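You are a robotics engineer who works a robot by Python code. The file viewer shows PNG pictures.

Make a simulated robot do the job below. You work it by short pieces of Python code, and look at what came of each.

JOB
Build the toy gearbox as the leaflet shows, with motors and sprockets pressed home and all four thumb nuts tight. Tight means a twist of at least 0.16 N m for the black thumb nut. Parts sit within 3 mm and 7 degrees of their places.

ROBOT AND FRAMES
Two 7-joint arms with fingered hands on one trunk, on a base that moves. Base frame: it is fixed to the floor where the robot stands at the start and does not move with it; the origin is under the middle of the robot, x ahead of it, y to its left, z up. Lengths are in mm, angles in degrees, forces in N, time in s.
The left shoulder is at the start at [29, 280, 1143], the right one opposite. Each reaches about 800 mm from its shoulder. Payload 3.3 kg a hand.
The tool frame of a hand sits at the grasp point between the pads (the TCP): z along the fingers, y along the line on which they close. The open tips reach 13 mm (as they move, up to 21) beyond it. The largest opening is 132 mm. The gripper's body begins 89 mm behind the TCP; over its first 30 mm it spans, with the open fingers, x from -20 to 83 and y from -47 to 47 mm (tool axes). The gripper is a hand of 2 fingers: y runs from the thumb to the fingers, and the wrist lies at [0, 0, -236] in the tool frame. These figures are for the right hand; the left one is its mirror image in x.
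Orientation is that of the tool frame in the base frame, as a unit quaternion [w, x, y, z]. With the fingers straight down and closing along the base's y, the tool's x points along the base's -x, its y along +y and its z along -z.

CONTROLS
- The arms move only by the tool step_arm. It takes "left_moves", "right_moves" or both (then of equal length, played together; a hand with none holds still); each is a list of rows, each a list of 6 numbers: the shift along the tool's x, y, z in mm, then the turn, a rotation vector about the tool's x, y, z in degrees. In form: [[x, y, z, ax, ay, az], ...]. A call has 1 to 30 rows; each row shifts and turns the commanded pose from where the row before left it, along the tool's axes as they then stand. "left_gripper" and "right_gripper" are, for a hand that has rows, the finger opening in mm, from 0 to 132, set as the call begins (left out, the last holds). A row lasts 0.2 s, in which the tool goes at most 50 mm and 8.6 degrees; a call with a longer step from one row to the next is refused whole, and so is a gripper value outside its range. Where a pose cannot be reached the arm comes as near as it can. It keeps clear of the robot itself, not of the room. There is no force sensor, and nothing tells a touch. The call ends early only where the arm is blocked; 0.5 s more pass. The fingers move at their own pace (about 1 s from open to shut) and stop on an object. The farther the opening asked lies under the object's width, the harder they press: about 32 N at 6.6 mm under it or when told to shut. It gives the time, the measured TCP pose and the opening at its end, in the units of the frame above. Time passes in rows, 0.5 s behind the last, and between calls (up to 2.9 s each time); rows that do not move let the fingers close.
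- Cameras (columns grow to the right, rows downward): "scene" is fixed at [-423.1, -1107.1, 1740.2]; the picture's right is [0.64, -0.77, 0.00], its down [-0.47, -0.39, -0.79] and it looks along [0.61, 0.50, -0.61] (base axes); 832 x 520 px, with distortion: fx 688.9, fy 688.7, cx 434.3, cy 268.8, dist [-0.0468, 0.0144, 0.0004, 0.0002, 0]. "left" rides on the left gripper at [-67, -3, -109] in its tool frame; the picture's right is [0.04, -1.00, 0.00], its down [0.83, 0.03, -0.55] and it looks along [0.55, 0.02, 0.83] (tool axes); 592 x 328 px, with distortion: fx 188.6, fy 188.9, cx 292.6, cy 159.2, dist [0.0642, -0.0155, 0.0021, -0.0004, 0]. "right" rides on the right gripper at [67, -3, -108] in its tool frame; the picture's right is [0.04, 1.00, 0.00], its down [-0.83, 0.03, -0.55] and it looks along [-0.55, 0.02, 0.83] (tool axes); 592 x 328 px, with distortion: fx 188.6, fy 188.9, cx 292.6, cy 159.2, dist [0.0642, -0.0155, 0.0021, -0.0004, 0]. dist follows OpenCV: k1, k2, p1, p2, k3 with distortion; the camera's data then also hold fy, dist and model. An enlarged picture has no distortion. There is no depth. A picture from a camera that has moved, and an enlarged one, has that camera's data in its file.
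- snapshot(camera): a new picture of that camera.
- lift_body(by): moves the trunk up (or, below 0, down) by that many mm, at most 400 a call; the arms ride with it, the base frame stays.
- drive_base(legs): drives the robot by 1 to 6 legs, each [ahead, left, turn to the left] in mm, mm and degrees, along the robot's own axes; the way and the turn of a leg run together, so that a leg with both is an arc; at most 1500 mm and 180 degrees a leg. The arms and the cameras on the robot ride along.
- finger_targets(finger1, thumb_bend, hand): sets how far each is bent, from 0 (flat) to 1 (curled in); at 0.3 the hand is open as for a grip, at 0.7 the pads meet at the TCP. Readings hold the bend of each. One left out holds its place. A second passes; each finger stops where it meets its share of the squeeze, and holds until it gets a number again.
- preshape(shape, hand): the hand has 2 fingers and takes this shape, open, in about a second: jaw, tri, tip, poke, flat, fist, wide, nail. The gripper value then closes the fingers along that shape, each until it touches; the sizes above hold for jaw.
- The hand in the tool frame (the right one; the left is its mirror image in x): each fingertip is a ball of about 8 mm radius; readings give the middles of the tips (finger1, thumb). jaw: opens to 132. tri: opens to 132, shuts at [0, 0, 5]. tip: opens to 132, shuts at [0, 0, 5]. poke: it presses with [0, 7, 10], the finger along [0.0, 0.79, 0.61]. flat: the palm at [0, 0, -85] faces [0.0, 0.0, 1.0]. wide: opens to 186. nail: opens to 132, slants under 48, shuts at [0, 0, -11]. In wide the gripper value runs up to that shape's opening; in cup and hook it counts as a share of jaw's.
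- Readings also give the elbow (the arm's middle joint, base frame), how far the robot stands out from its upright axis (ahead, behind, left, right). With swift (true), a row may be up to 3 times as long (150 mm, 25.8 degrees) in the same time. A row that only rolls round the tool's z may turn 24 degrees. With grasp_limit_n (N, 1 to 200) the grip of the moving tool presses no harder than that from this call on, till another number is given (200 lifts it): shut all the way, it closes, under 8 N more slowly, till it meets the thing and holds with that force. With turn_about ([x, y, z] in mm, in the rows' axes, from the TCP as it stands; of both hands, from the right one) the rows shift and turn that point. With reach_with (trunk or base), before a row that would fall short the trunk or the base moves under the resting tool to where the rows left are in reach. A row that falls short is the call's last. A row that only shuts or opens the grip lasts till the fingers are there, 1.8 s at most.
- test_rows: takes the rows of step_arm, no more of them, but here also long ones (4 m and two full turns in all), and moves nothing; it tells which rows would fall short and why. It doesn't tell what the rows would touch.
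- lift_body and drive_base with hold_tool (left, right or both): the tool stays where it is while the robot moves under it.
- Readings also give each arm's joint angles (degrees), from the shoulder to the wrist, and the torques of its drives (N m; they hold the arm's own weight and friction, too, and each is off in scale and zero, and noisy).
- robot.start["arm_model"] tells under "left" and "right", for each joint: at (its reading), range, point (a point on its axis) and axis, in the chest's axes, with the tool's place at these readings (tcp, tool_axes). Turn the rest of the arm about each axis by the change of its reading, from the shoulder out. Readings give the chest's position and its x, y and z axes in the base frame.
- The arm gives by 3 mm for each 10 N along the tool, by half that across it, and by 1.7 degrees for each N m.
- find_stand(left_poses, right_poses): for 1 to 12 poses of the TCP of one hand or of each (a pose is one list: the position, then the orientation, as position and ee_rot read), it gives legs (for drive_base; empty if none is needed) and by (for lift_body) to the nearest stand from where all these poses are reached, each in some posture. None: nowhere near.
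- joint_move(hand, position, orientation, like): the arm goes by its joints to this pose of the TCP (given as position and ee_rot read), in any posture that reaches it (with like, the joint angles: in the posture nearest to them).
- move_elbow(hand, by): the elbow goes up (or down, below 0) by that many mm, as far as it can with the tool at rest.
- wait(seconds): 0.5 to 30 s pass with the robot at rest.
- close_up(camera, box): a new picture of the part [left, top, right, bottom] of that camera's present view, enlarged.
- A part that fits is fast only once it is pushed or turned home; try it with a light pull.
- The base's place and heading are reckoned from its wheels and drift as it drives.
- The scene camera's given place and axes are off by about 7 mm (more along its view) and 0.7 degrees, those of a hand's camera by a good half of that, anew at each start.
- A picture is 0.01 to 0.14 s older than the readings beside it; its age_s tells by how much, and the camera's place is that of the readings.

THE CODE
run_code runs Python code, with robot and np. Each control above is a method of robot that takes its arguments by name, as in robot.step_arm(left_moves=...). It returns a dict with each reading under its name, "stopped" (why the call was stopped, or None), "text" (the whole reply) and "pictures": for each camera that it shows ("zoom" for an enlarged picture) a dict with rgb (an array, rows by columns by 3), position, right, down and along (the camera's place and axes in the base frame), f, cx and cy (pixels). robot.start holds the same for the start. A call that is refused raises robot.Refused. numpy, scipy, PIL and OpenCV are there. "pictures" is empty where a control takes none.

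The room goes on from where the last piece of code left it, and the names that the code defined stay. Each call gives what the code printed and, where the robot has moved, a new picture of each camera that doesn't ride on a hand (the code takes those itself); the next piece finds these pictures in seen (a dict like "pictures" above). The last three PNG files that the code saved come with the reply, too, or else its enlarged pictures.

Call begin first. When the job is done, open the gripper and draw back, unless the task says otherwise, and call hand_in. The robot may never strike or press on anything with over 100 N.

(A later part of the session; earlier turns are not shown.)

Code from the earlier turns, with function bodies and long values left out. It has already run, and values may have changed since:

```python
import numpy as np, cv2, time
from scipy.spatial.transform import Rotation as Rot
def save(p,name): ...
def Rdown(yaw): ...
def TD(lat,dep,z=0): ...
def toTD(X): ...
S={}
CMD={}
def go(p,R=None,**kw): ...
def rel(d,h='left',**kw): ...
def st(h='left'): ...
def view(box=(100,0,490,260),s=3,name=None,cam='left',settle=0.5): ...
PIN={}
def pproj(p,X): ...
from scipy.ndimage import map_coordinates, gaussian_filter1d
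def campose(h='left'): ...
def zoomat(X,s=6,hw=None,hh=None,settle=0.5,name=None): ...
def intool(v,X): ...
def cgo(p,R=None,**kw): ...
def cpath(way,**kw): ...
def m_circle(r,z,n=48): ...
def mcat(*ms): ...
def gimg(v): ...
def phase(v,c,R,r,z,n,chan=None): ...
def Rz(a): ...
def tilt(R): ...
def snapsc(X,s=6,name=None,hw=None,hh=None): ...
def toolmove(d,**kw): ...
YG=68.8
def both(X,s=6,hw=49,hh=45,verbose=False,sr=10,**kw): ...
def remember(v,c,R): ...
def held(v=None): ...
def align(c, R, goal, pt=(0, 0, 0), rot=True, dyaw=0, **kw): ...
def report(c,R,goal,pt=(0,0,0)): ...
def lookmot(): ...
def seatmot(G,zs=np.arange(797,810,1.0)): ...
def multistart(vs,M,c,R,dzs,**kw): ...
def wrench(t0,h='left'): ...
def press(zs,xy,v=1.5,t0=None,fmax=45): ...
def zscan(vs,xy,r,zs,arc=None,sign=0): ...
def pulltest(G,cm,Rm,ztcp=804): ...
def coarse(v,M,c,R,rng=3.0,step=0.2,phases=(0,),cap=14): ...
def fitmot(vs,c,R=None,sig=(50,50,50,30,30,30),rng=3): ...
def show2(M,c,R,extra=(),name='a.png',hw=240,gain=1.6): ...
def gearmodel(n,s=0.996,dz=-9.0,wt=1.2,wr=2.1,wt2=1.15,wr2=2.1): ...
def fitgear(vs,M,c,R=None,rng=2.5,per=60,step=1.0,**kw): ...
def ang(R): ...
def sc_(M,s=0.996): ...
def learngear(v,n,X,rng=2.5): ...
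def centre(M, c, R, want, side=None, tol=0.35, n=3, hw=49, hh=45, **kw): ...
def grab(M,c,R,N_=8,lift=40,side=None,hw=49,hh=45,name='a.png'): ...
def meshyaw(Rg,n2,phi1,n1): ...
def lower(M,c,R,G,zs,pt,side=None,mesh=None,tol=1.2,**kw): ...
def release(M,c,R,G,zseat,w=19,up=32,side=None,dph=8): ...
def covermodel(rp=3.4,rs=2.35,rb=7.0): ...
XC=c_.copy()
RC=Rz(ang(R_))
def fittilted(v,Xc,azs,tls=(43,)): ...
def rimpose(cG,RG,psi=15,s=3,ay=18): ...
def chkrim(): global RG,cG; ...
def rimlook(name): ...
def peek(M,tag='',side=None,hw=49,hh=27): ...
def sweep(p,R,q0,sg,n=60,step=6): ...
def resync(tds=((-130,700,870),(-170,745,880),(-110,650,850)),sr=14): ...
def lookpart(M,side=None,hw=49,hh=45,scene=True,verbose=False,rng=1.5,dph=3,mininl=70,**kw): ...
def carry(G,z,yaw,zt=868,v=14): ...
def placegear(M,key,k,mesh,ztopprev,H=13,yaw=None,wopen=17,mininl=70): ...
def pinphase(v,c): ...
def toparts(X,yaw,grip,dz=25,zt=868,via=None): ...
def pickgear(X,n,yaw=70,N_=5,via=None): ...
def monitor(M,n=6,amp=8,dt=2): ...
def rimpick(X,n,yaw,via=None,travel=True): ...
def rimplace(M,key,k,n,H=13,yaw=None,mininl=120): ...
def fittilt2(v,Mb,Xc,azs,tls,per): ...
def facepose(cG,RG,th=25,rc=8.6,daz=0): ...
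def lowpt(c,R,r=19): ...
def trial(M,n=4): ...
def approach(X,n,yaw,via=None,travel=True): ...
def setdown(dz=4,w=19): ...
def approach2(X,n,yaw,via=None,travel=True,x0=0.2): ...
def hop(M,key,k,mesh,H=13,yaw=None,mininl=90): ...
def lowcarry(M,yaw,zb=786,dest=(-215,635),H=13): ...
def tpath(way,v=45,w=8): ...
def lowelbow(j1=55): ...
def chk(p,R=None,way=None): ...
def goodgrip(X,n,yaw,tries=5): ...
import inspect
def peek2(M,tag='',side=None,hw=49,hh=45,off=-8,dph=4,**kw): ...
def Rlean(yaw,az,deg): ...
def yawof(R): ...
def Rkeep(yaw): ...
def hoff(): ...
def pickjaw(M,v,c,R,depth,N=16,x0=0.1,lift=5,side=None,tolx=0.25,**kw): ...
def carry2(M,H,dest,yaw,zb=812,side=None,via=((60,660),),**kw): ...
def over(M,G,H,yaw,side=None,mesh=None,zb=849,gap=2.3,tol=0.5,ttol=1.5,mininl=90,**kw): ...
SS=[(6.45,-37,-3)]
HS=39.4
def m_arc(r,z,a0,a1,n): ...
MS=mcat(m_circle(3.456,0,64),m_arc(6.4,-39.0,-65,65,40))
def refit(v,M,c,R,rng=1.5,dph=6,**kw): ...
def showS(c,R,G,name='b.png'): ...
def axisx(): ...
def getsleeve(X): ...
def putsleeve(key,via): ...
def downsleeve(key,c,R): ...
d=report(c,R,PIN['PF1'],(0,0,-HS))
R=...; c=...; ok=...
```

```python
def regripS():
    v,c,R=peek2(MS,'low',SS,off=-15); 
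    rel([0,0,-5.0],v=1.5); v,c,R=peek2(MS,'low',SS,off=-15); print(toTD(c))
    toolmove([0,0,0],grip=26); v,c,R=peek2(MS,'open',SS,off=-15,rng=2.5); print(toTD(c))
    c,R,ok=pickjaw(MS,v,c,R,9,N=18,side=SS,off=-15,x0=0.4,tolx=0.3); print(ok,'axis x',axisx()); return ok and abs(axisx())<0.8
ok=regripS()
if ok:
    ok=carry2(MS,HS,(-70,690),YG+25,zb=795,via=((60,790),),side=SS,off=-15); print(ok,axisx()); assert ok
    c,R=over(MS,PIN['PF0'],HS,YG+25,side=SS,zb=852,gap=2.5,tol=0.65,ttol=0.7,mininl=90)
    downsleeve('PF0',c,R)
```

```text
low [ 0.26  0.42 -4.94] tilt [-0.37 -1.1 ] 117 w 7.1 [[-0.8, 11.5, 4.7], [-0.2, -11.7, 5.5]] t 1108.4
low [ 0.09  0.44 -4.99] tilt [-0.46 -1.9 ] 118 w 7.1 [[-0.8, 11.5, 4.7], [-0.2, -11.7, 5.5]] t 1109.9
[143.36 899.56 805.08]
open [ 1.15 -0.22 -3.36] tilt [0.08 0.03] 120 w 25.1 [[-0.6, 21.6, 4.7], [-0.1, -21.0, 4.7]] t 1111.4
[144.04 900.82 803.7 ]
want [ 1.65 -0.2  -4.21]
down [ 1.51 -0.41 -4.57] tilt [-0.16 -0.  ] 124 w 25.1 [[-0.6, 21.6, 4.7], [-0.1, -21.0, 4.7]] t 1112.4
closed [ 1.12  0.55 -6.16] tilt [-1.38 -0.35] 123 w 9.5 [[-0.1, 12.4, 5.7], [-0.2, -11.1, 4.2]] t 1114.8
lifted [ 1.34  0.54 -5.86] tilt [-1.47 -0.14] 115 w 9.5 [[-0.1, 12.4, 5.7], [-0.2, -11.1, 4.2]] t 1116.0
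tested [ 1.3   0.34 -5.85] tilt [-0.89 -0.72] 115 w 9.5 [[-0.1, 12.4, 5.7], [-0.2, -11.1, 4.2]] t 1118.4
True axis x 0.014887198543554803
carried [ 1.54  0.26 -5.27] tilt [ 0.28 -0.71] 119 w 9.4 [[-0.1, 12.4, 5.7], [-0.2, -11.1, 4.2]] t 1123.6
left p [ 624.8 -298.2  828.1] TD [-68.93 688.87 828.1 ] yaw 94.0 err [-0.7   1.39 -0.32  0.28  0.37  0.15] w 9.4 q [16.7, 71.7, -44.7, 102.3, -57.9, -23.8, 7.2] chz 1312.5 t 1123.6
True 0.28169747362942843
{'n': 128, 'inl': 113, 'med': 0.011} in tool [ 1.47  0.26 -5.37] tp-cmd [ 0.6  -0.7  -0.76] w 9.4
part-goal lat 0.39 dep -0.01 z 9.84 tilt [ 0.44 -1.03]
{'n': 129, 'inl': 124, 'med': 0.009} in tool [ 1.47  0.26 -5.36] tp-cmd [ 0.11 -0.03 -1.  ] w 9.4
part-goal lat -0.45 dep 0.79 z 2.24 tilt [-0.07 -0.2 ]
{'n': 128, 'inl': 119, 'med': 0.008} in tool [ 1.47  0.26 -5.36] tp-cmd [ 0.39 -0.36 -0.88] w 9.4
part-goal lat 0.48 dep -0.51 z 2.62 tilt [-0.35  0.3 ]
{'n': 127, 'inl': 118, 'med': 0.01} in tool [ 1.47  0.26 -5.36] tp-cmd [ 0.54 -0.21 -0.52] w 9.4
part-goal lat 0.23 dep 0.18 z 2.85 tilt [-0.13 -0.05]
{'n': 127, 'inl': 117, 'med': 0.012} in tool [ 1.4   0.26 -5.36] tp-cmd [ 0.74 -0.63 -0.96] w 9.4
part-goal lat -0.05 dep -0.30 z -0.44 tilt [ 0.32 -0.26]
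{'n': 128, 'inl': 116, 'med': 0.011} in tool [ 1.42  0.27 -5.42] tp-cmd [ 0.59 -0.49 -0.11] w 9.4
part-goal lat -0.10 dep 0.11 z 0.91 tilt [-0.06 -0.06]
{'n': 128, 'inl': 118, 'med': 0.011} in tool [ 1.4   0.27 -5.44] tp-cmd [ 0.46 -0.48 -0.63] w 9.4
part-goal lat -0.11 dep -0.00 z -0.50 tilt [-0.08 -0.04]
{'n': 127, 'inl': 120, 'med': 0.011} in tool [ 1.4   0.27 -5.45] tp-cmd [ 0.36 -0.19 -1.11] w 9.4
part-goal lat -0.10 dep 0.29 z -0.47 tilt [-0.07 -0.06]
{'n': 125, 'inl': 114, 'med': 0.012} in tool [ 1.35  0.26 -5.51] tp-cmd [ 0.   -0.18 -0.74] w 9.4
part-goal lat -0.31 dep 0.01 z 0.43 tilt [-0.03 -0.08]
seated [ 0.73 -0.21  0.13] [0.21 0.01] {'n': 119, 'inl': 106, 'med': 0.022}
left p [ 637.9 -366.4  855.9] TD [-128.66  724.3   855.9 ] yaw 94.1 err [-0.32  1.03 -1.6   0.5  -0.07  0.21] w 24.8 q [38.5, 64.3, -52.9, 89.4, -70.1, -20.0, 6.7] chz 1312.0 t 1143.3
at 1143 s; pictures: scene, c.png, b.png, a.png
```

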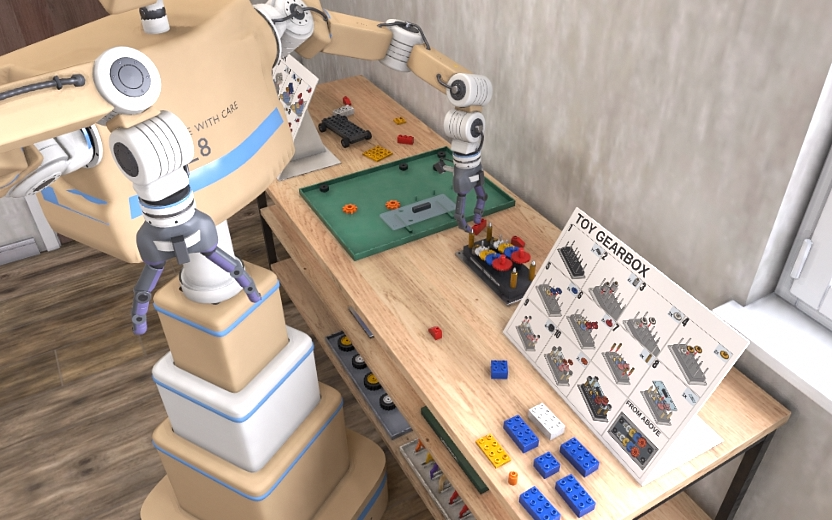

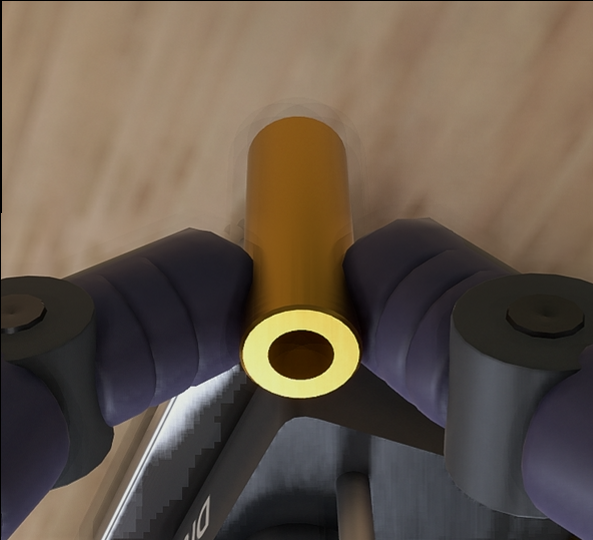

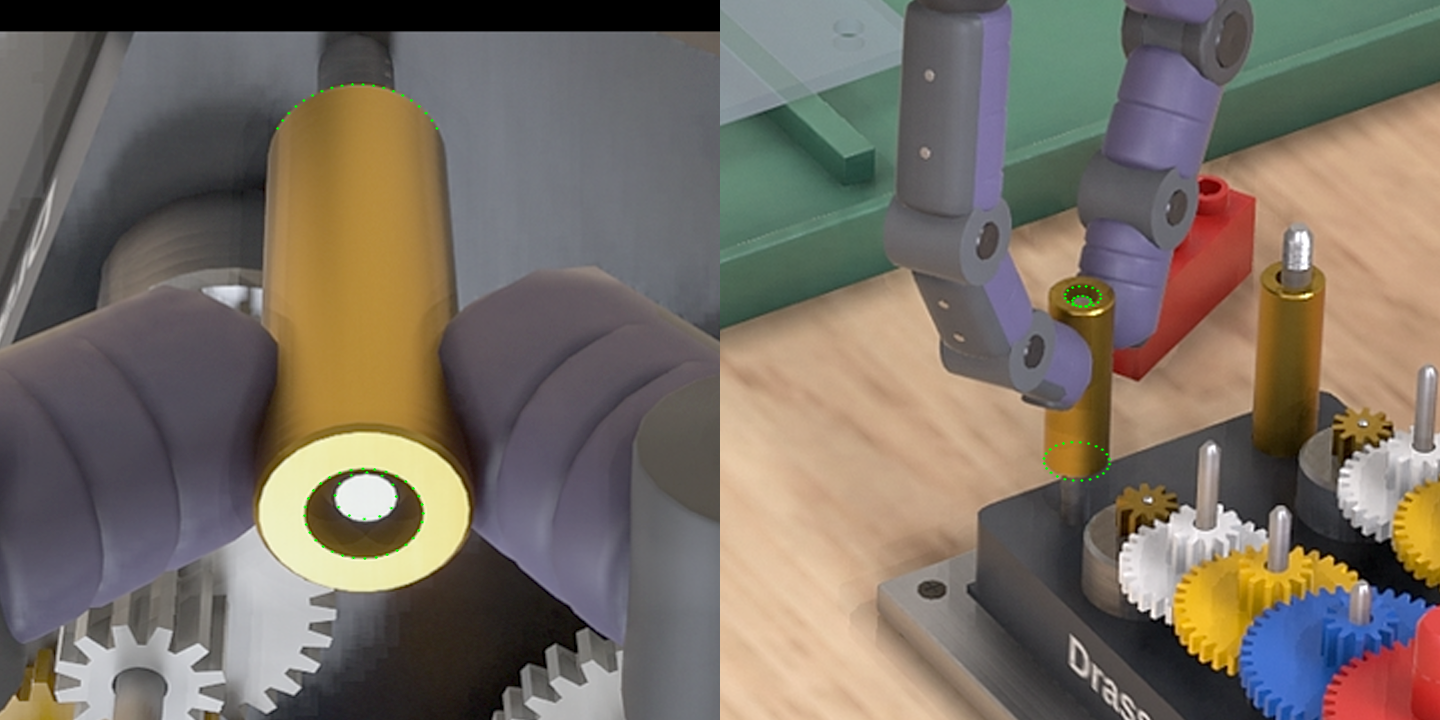

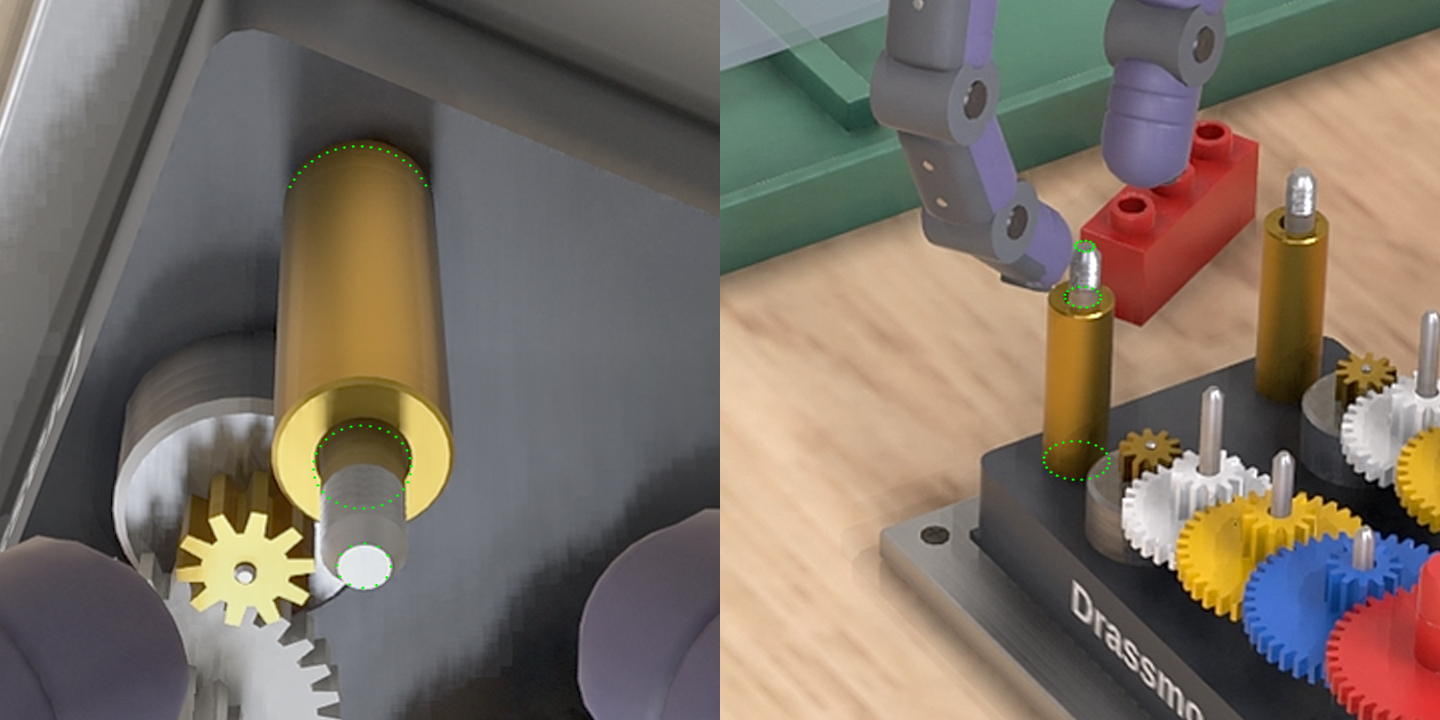

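```python
rel([0,0,25],v=12); cgo(TD(-60,700,890),Rdown(YG)); lowelbow()
a=robot.close_up(camera='scene',box=[440,200,570,305])['pictures']['zoom']['rgb']
b=robot.close_up(camera='scene',box=[505,280,625,430])['pictures']['zoom']['rgb']
b2=robot.close_up(camera='scene',box=[595,330,745,485])['pictures']['zoom']['rgb']
from PIL import Image
Image.fromarray(a).save('a.png'); Image.fromarray(b).save('b.png'); Image.fromarray(b2).save('c.png')
```

```text
left p [ 638.2 -291.5  890.5] TD [-58.08 699.21 890.5 ] yaw 68.5 err [-0.09  2.07  0.5  -0.03  0.25 -0.31] w 24.8 q [41.2, 74.5, -57.8, 103.9, -77.1, -15.1, -7.8] chz 1312.4 t 1145.6
at 1146 s; pictures: scene, a.png, b.png, c.png
```

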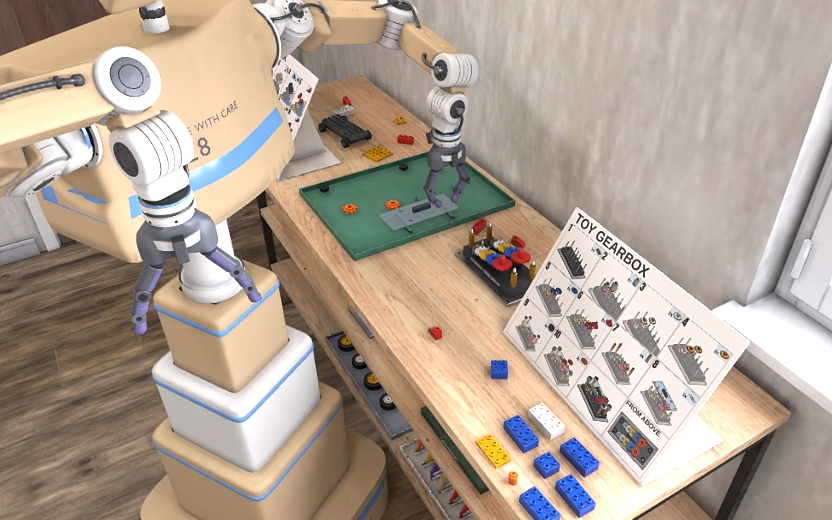

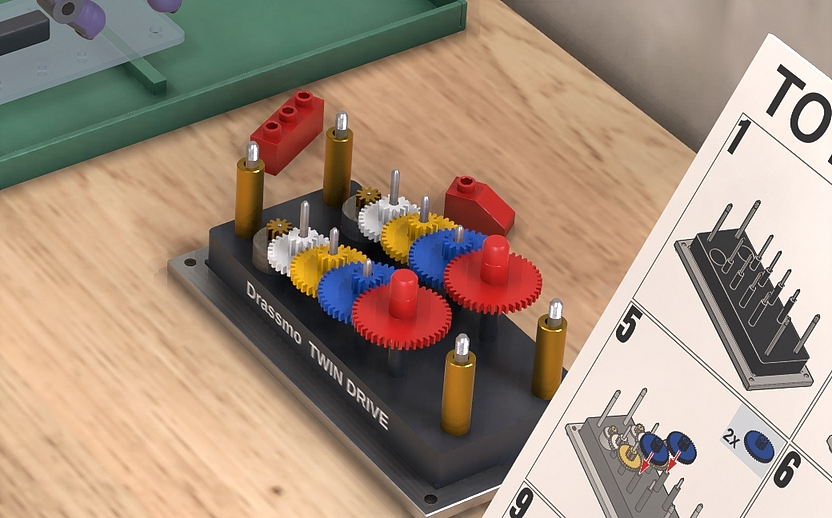

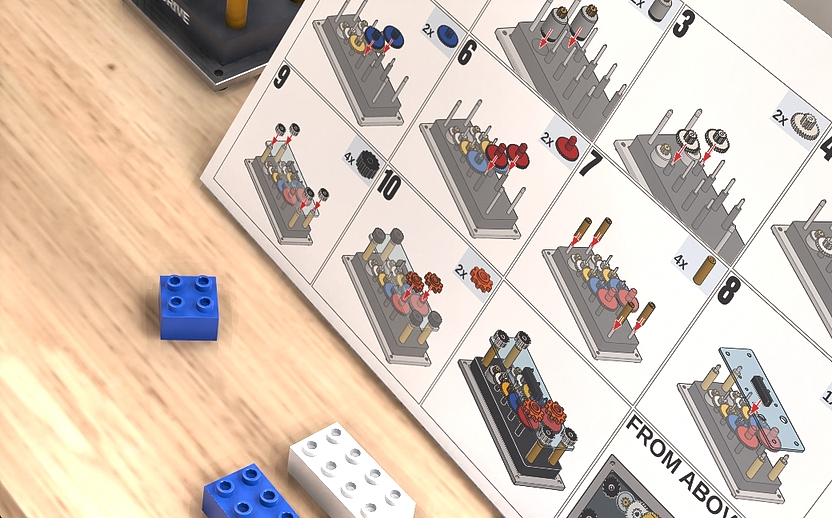

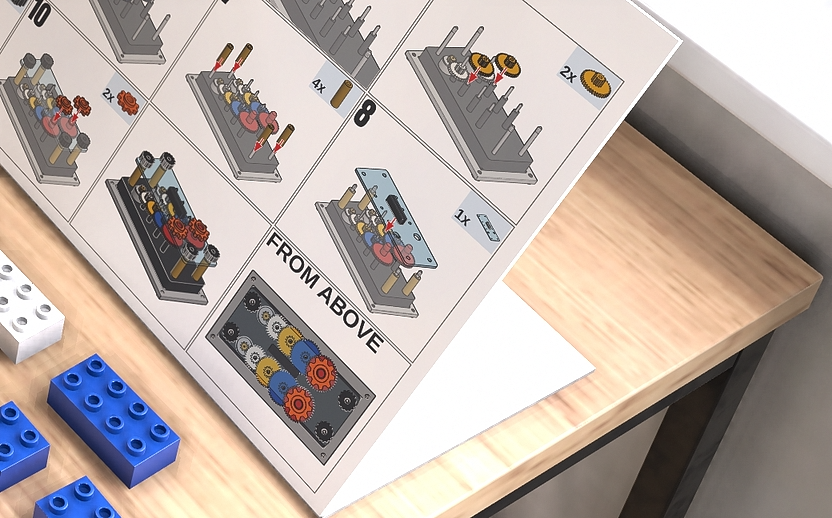

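```python
print(toTD(XC),ang(RC)); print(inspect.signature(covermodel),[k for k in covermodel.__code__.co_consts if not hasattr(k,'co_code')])
Xg=XC+RC@[-2,0,0]
way=[(TD(20,705,880),Rdown(YG-45)),(np.r_[Xg[:2],850],Rdown(-20.8)),(Xg+[0,0,38],Rdown(-20.8))]
print(tpath(way)); cpath(way,grip=30); st()
w=view((100,0,490,260),3); save(w,'a.png')
```

```text
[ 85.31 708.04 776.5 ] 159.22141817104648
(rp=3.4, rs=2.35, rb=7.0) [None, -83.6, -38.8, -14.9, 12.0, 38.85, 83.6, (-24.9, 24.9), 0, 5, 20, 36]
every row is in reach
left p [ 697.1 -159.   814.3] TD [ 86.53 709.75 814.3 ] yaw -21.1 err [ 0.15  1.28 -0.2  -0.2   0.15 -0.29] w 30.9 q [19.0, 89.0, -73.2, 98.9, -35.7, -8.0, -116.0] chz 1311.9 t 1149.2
at 1150 s; pictures: scene, a.png
```

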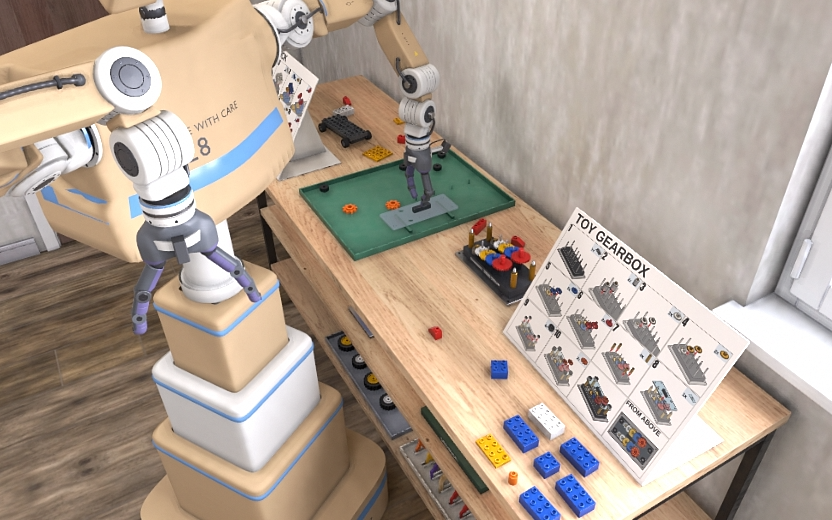

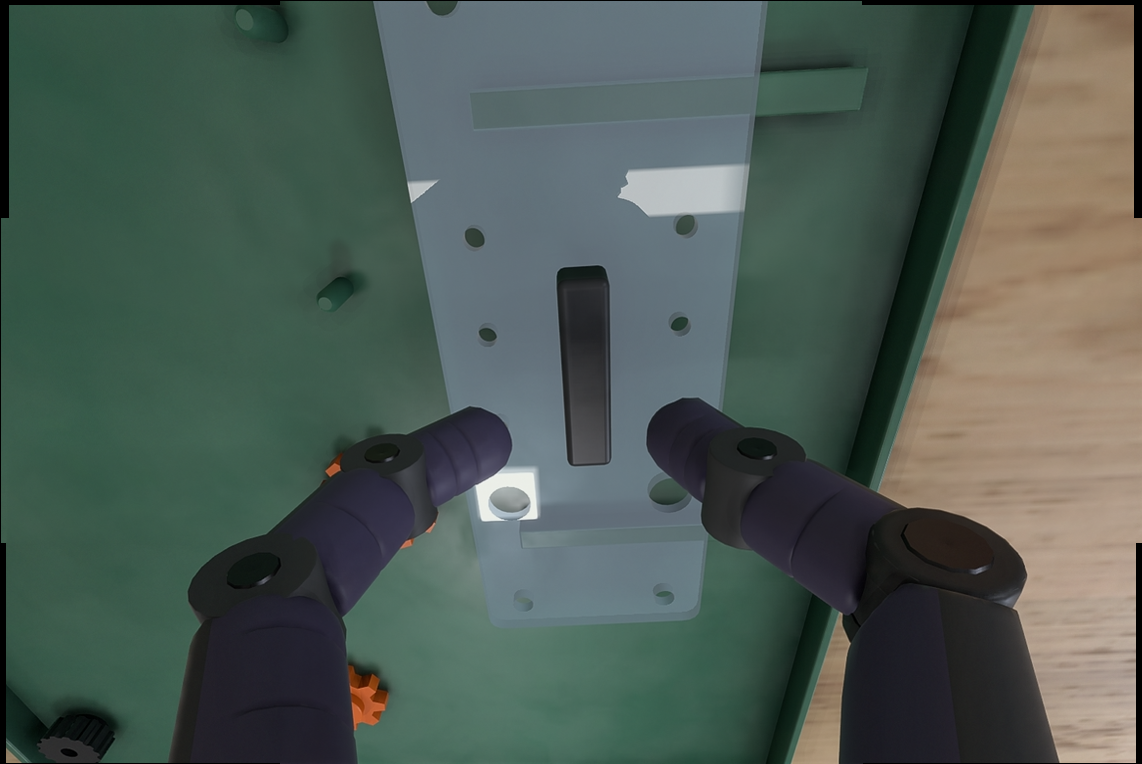

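```python
za=zoomat(XC+RC@[-28,0,0],6,55,32); zb=zoomat(XC+RC@[55,0,0],6,55,32,settle=0)
print(za['rgb'].shape,zb['rgb'].shape)
def enh(im,lo=60,hi=170): return np.clip((im.astype(float)-lo)*255/(hi-lo),0,255).astype(np.uint8)
im=np.vstack([cv2.resize(enh(z_['rgb'][:370,:650]),None,fx=2,fy=2,interpolation=cv2.INTER_CUBIC) for z_ in (za,zb)]); Image.fromarray(im).save('a.png')
```

```text
(382, 656, 3) (384, 657, 3)
at 1150 s; pictures: scene, a.png
```

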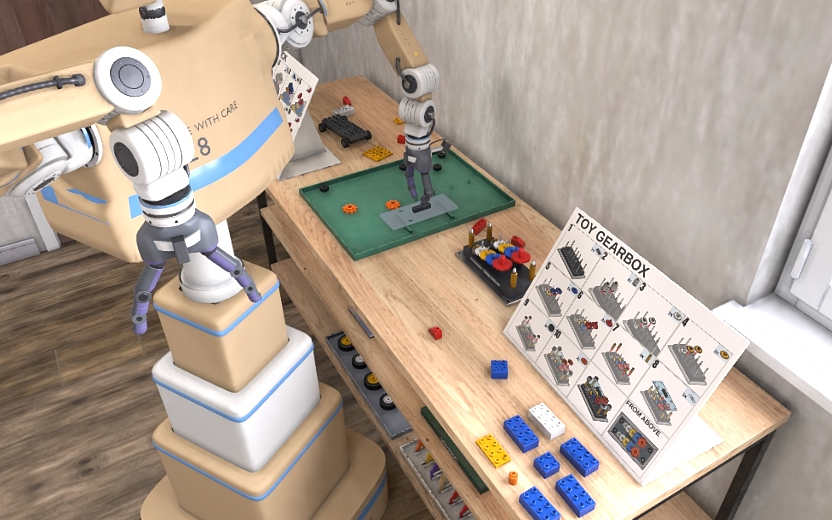

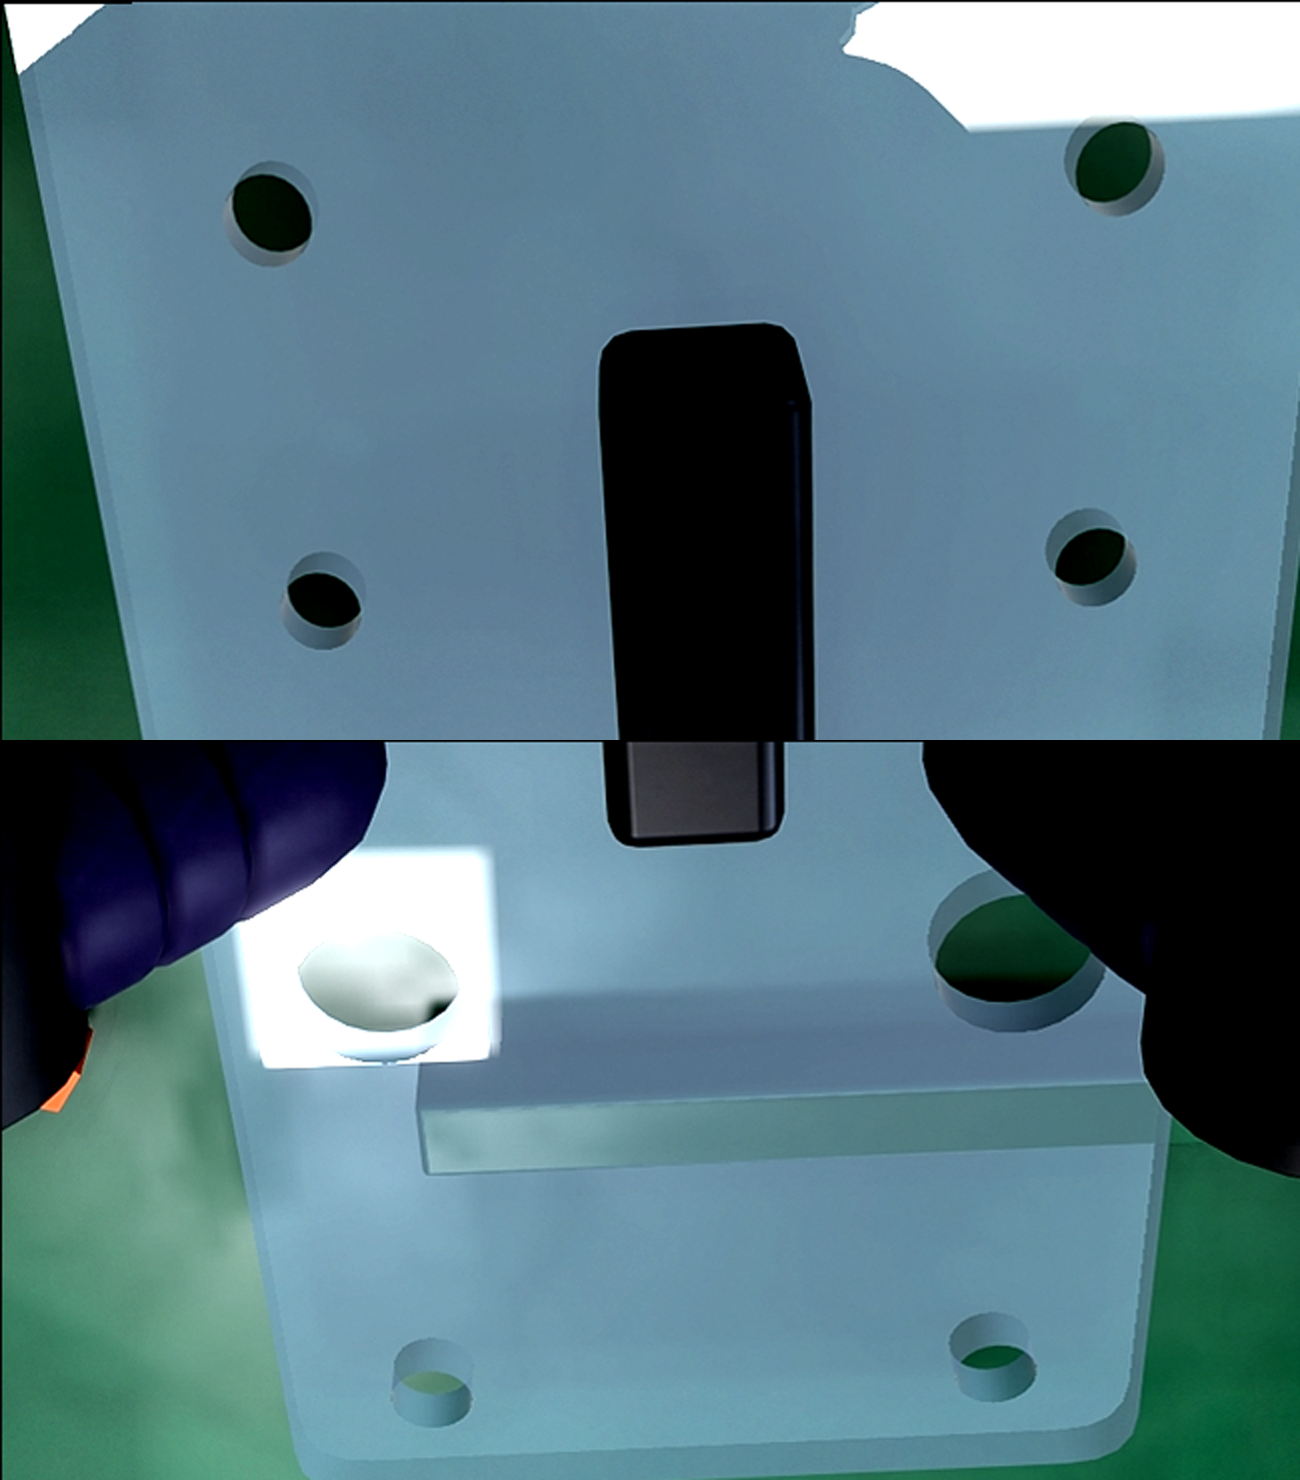

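```python
from scipy.optimize import least_squares
def m_line(a,b,n):
    a=np.array(a,float); b=np.array(b,float); t=np.linspace(0,1,n)[:,None]; return (a+(b-a)*t,np.tile((b-a)/np.linalg.norm(b-a),(n,1)))
CP=dict(rp=3.5,rs=2.5,rb=6.8,t=4.0,hw=37.5,hl=96.0,u1=-38.8,u2=-14.9,u3=12.0,u4=38.85)
def cmodel(p,edges_=True):
    L=[]
    for u,r,n in ((-83.6,p['rp'],24),(p['u1'],p['rs'],20),(p['u2'],p['rs'],20),(p['u3'],p['rs'],20),(p['u4'],p['rb'],36),(83.6,p['rp'],24)):
        for vv in (-24.9,24.9):
            for zz in (0,-p['t']):
                m=m_circle(r,zz,n); L.append((m[0]+[u,vv,0],m[1]))
    if edges_:
        for s in (-1,1):
            L.append(m_line((-88,s*p['hw'],0),(88,s*p['hw'],0),50)); L.append(m_line((s*p['hl'],-30,0),(s*p['hl'],30,0),20))
    return mcat(*L)
def esearch(v,P,T,rng,minc=2.0):
    g=gimg(v); a=pproj(v,P); b=pproj(v,P+T*0.1); t=b-a; t/=np.linalg.norm(t,axis=1)[:,None]+1e-9; n=np.c_[-t[:,1],t[:,0]]
    ppm=v['f']/((P-v['position'])@v['along']); r=np.maximum(2.0,rng*ppm); K=int(np.ceil(r.max()*2))+2; s=np.arange(-K,K+1)*0.5
    q=a[:,None]+n[:,None]*s[None,:,None]; ok=(q[...,0].min(1)>4)&(q[...,1].min(1)>4)&(q[...,0].max(1)<g.shape[1]-5)&(q[...,1].max(1)<g.shape[0]-5)
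    I=np.stack([sum(map_coordinates(g[...,k],[q[...,1]+o*t[:,1:2],q[...,0]+o*t[:,0:1]],order=1,mode='nearest') for o in (-1,0,1))/3 for k in range(3)],-1)
    D=np.linalg.norm(I[:,2:]-I[:,:-2],axis=-1); s=s[1:-1]
    pk=np.zeros(D.shape,bool); pk[:,1:-1]=(D[:,1:-1]>=D[:,2:])&(D[:,1:-1]>=D[:,:-2]); pk&=(D>minc)&(np.abs(s)[None]<=r[:,None])
    sc=np.where(pk,np.minimum(D,10)*np.exp(-0.5*(s[None]/r[:,None])**2*2)+1e-3*D,0); j=sc.argmax(1); i=np.arange(len(P)); ok&=sc[i,j]>0
    j=np.clip(j,1,len(s)-2); den=D[i,j-1]-2*D[i,j]+D[i,j+1]; o=s[j]+0.5*np.clip(0.5*(D[i,j-1]-D[i,j+1])/np.minimum(den,-1e-6),-1,1)
    return np.nonzero(ok)[0],(a+n*o[:,None])[ok],n[ok],ppm[ok]
def pfit(vs,mf,p,keys,c,R,rngs=(1.0,0.6,0.35,0.25),sig=(50,50,50,30,30,30),mask=None):
    p=dict(p); c=np.array(c,float); c0=c.copy(); R0=R.copy()
    for rg in rngs:
        M=mf(p); E=[]
        for v in vs:
            P=M[0]@R.T+c; e=esearch(v,P,M[1]@R.T,rg)
            if mask is not None: k=mask(v,e[1]); e=tuple(q[k] for q in e)
            E.append(e)
        def un(x): return c+x[:3],Rot.from_rotvec(np.radians(x[3:6])).as_matrix()@R,{**p,**{k:p[k]+x[6+i] for i,k in enumerate(keys)}}
        def f(x):
            cc,RR,pp=un(x); P=(mf(pp) if keys else M)[0]@RR.T+cc
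            pri=np.r_[cc-c0,np.degrees(Rot.from_matrix(RR@R0.T).as_rotvec())]/sig*0.3
            return np.concatenate([((pproj(v,P[e[0]])-e[1])*e[2]).sum(1)/e[3] for v,e in zip(vs,E)]+[pri,x[6:]*0.01])
        r=least_squares(f,np.zeros(6+len(keys)),loss='cauchy',f_scale=max(0.06,rg/4)); c,R,p=un(r.x)
    res=np.abs(r.fun[:-(6+len(keys))]); return c,R,p,dict(n=len(res),inl=int((res<0.08).sum()),med=round(float(np.median(res)),3))
def ccoarse(vs,M,c,R,rng=3,dyaws=(-1,-.5,0,.5,1),dzs=(-1,0,1),step=0.3):
    best=(-1,)
    G_=[]
    for v in vs:
        g=cv2.GaussianBlur(gimg(v),(0,0),1.0); gx=cv2.Sobel(g,cv2.CV_32F,1,0)/8; gy=cv2.Sobel(g,cv2.CV_32F,0,1)/8; G_.append((gx,gy))
    d=np.arange(-rng,rng+1e-6,step); DX,DY=[q.ravel() for q in np.meshgrid(d,d)]
    for dyaw in dyaws:
      for dz in dzs:
        RR=Rz(dyaw)@R; P=M[0]@RR.T+c+[0,0,dz]; T=M[1]@RR.T; tot=0
        for v,(gx,gy) in zip(vs,G_):
            a=pproj(v,P); k=(a[:,0]>0)&(a[:,1]>0)&(a[:,0]<gx.shape[1])&(a[:,1]<gx.shape[0])
            if not k.any(): continue
            a=a[k]; t=pproj(v,P[k]+T[k]*.1)-a; t/=np.linalg.norm(t,axis=1)[:,None]+1e-9; jx=pproj(v,P[k]+[1,0,0])-a; jy=pproj(v,P[k]+[0,1,0])-a
            q=np.rint(a[None]+DX[:,None,None]*jx[None]+DY[:,None,None]*jy[None]).astype(int); X_=q[...,0].clip(0,gx.shape[1]-1); Y_=q[...,1].clip(0,gx.shape[0]-1)
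            tot=tot+np.minimum(np.linalg.norm(-gx[Y_,X_]*t[None,:,1:2]+gy[Y_,X_]*t[None,:,0:1],axis=-1),4).sum(1)
        j=np.argmax(tot)
        if tot[j]>best[0]: best=(tot[j],c+[DX[j],DY[j],dz],RR)
    return best[1],best[2]
c,R=ccoarse([za,zb],cmodel(CP,False),XC,RC,rng=3); print(toTD(c),ang(R))
c,R,CP2,i=pfit([za,zb],lambda p:cmodel(p,False),CP,['rp','rs','rb','t','u1','u2','u4'],c,R); print(toTD(c),ang(R),tilt(R),CP2,i)
c,R,CP2,i=pfit([za,zb],cmodel,CP2,['rp','rs','rb','t','u1','u2','u4','hw','hl'],c,R,rngs=(0.8,0.4,0.25)); print(toTD(c),ang(R),tilt(R),CP2,i)
def drawv(v,P,k=2,gain=1.0,col=(255,0,0)):
    im=cv2.resize(np.clip(v['rgb']*gain,0,255).astype(np.uint8),None,fx=k,fy=k,interpolation=cv2.INTER_CUBIC)
    for j,Q in enumerate(P):
        for q in pproj(v,Q):
            if 0<q[0]<v['rgb'].shape[1] and 0<q[1]<v['rgb'].shape[0]: cv2.circle(im,(int((q[0]+.5)*k),int((q[1]+.5)*k)),1,[(255,0,0),(0,255,0),(255,255,0)][j%3],-1)
    return im
MC2=cmodel(CP2)
Image.fromarray(np.vstack([drawv(z_,[MC2[0]@R.T+c])[:740,:1300] for z_ in (za,zb)])).save('a.png')
```

```text
[ 83.98 707.88 776.5 ] 159.72141817104648
[ 83.9  707.79 776.66] 159.63323402591047 [-0.02  0.03] {'rp': np.float64(3.5487978731254706), 'rs': np.float64(2.5613899652958474), 'rb': np.float64(6.606556060654196), 't': np.float64(3.9903520125409275), 'hw': 37.5, 'hl': 96.0, 'u1': np.float64(-38.84546387795942), 'u2': np.float64(-14.961551095982632), 'u3': 12.0, 'u4': np.float64(38.846722941231555)} {'n': 355, 'inl': 329, 'med': 0.01}
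[ 83.9  707.76 776.66] 159.63809501690682 [-0.01  0.  ] {'rp': np.float64(3.54979010205403), 'rs': np.float64(2.561510362836843), 'rb': np.float64(6.608846175714882), 't': np.float64(3.9903503014831716), 'hw': np.float64(37.848347246039424), 'hl': np.float64(95.55003152831434), 'u1': np.float64(-38.885203661486514), 'u2': np.float64(-14.99959538011668), 'u3': 12.0, 'u4': np.float64(38.82212274180566)} {'n': 412, 'inl': 388, 'med': 0.01}
at 1150 s; pictures: a.png
```

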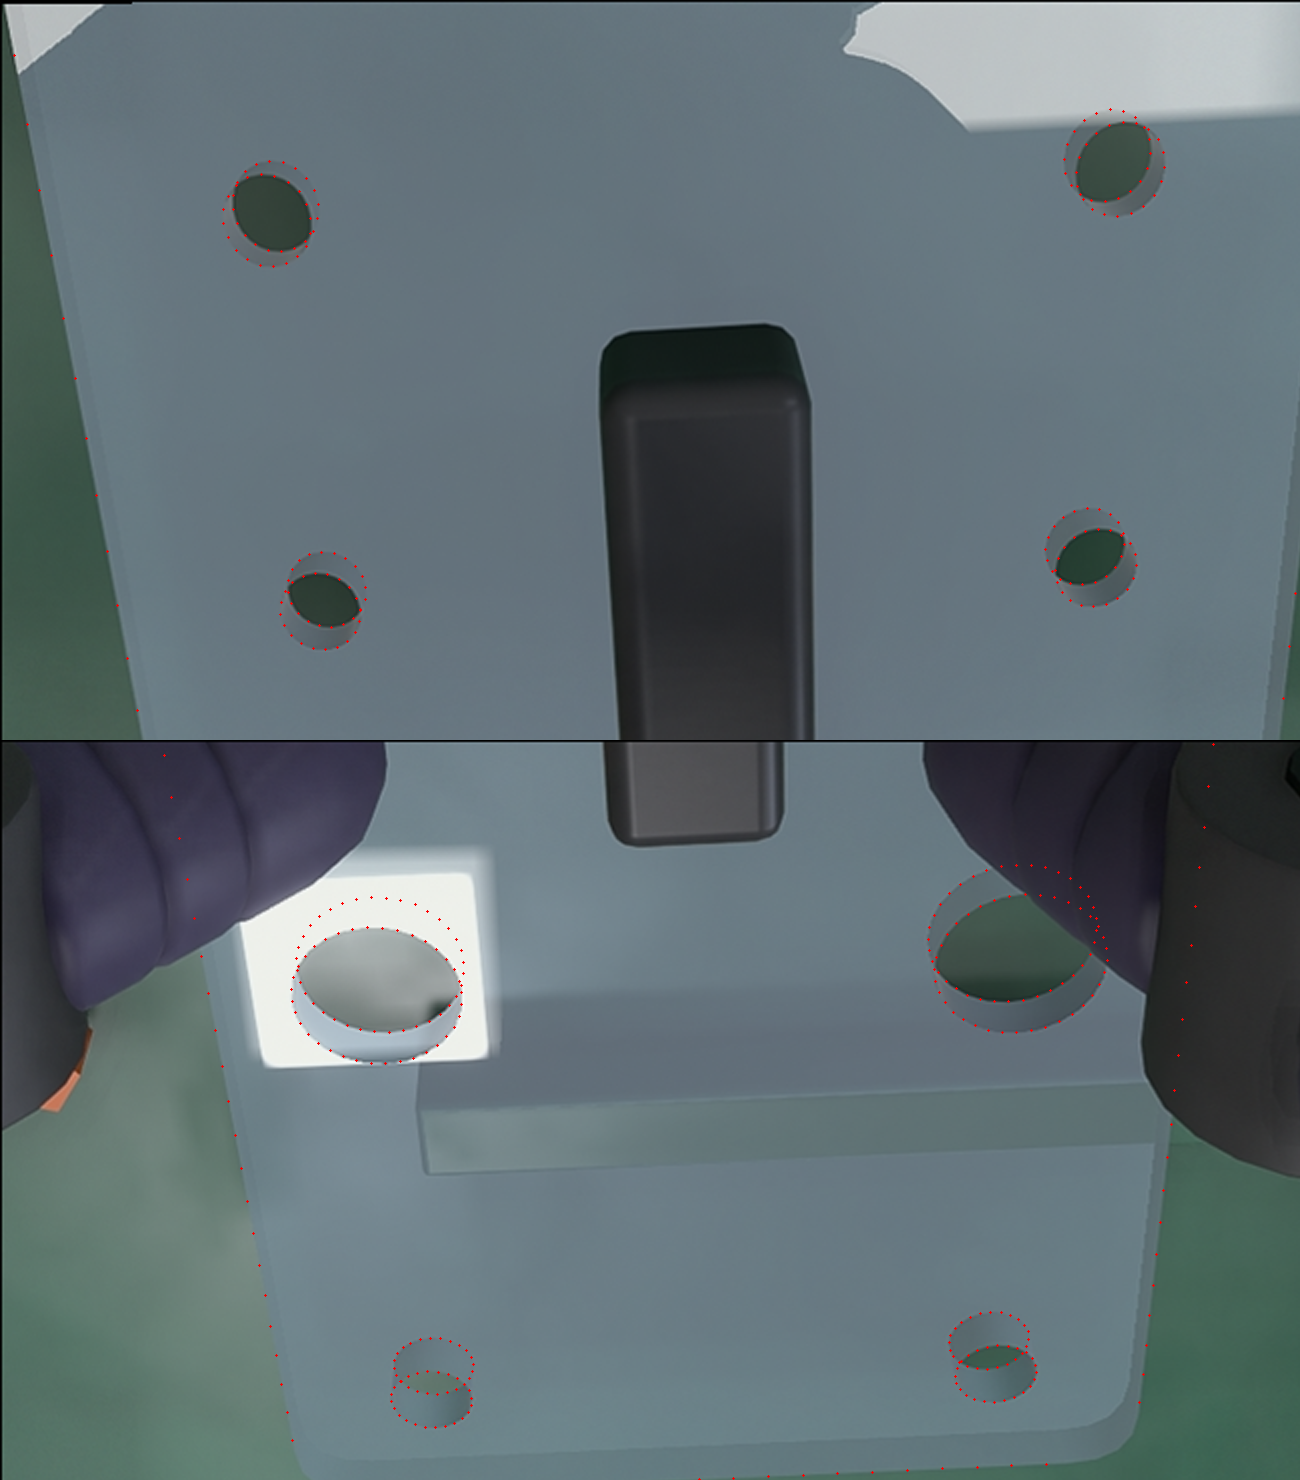

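```python
CP2={k:float(x) for k,x in CP2.items()}; CP2['u3']=11.95; MC2=cmodel(CP2); MC2h=cmodel(CP2,False)
def fingermask(v,uv):
    im=v['rgb'].astype(float); q=np.rint(uv).astype(int); g=cv2.erode(im[...,1].astype(np.uint8),np.ones((1,1),np.uint8))
    return np.ones(len(uv),bool)
def cviews(c,R,loc=False):
    if loc:
        w,za=both(c+R@[-30,0,0],6,62,36); zb=zoomat(c+R@[55,0,0],6,62,34,settle=0)
        D=za['tR']@zb['tR'].T
        for k in ('right','down','along'): zb[k]=D@zb[k]
        zb['position']=za['tp']+D@(zb['position']-zb['tp']); zb['tp']=za['tp']; zb['tR']=za['tR']; S['w']=w
    else:
        za=zoomat(c+R@[-30,0,0],6,62,36); zb=zoomat(c+R@[55,0,0],6,62,34,settle=0)
    return za,zb
def clook(tag='',loc=False,rng=2,mininl=200):
    c,R=held(); za,zb=cviews(c,R,loc); c,R=held(za); best=None
    for attempt in range(2):
        starts=[(c,R)] if attempt==0 else [ccoarse([za,zb],MC2h,c,Rot.from_rotvec(R[:,1]*np.radians(dp)).as_matrix()@Rot.from_rotvec(R[:,0]*np.radians(dr)).as_matrix()@R,rng=rng,dyaws=(-.6,0,.6),dzs=(-1,0,1),step=0.4) for dp,dr in ((0,0),(1.5,0),(-1.5,0),(0,2),(0,-2))]
        for cs,Rs in starts:
            r=pfit([za,zb],lambda p:MC2,{},[],cs,Rs)
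            if best is None or r[3]['inl']>best[3]['inl']: best=r
        if best[3]['inl']>0.72*best[3]['n'] and best[3]['inl']>mininl: break
    c,R,_,i=best; S['cv']=(za,zb); S['tp']=za['tp']
    print(tag,i,'in tool',intool(za,c),'TD',toTD(c),'yaw %.2f'%ang(R),'tilt',tilt(R),'w',S['left_grip_width'],'t',S['clock'])
    if i['inl']>mininl*0.7: remember(za,c,R)
    return c,R,i
def cshow(c,R,extra=(),name='a.png'):
    Image.fromarray(np.vstack([drawv(z_,[MC2[0]@R.T+c,*extra])[:780,:1400] for z_ in S['cv']])).save(name)
remember(za,c,R); S['tp']=za['tp']
# turn hand to the cover, then descend
def cgoto(c,R,h,u=-1.5,v=3):
    dy=(ang(R)-180-yawof(S['cv'][0]['tR'])+180)%360-180
    p,Rc=CMD['left']; tgt=c+R@[u,0,h]; hp,hR=S['held']
    go(p+(tgt-S['tp']),Rz(dy)@Rc,v=v)
    Rt_=Rz(dy)@S['cv'][0]['tR']; S['held']=(Rt_.T@(c-tgt),Rt_.T@R)
S['cv']=(za,zb); cgoto(c,R,20,v=5); c,R,i=clook('near')
cgoto(c,R,13.8,v=2); c,R,i=clook('down'); cshow(c,R)
```

```text
near {'n': 448, 'inl': 428, 'med': 0.011} in tool [ 1.49  0.4  20.57] TD [ 84.55 707.59 776.23] yaw 159.62 tilt [-0.13  0.01] w 30.9 t 1151.8
down {'n': 441, 'inl': 421, 'med': 0.012} in tool [ 1.22 -0.29 14.13] TD [ 82.67 708.13 777.19] yaw 159.70 tilt [0.   0.03] w 30.9 t 1153.5
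at 1153 s; pictures: scene, a.png
```

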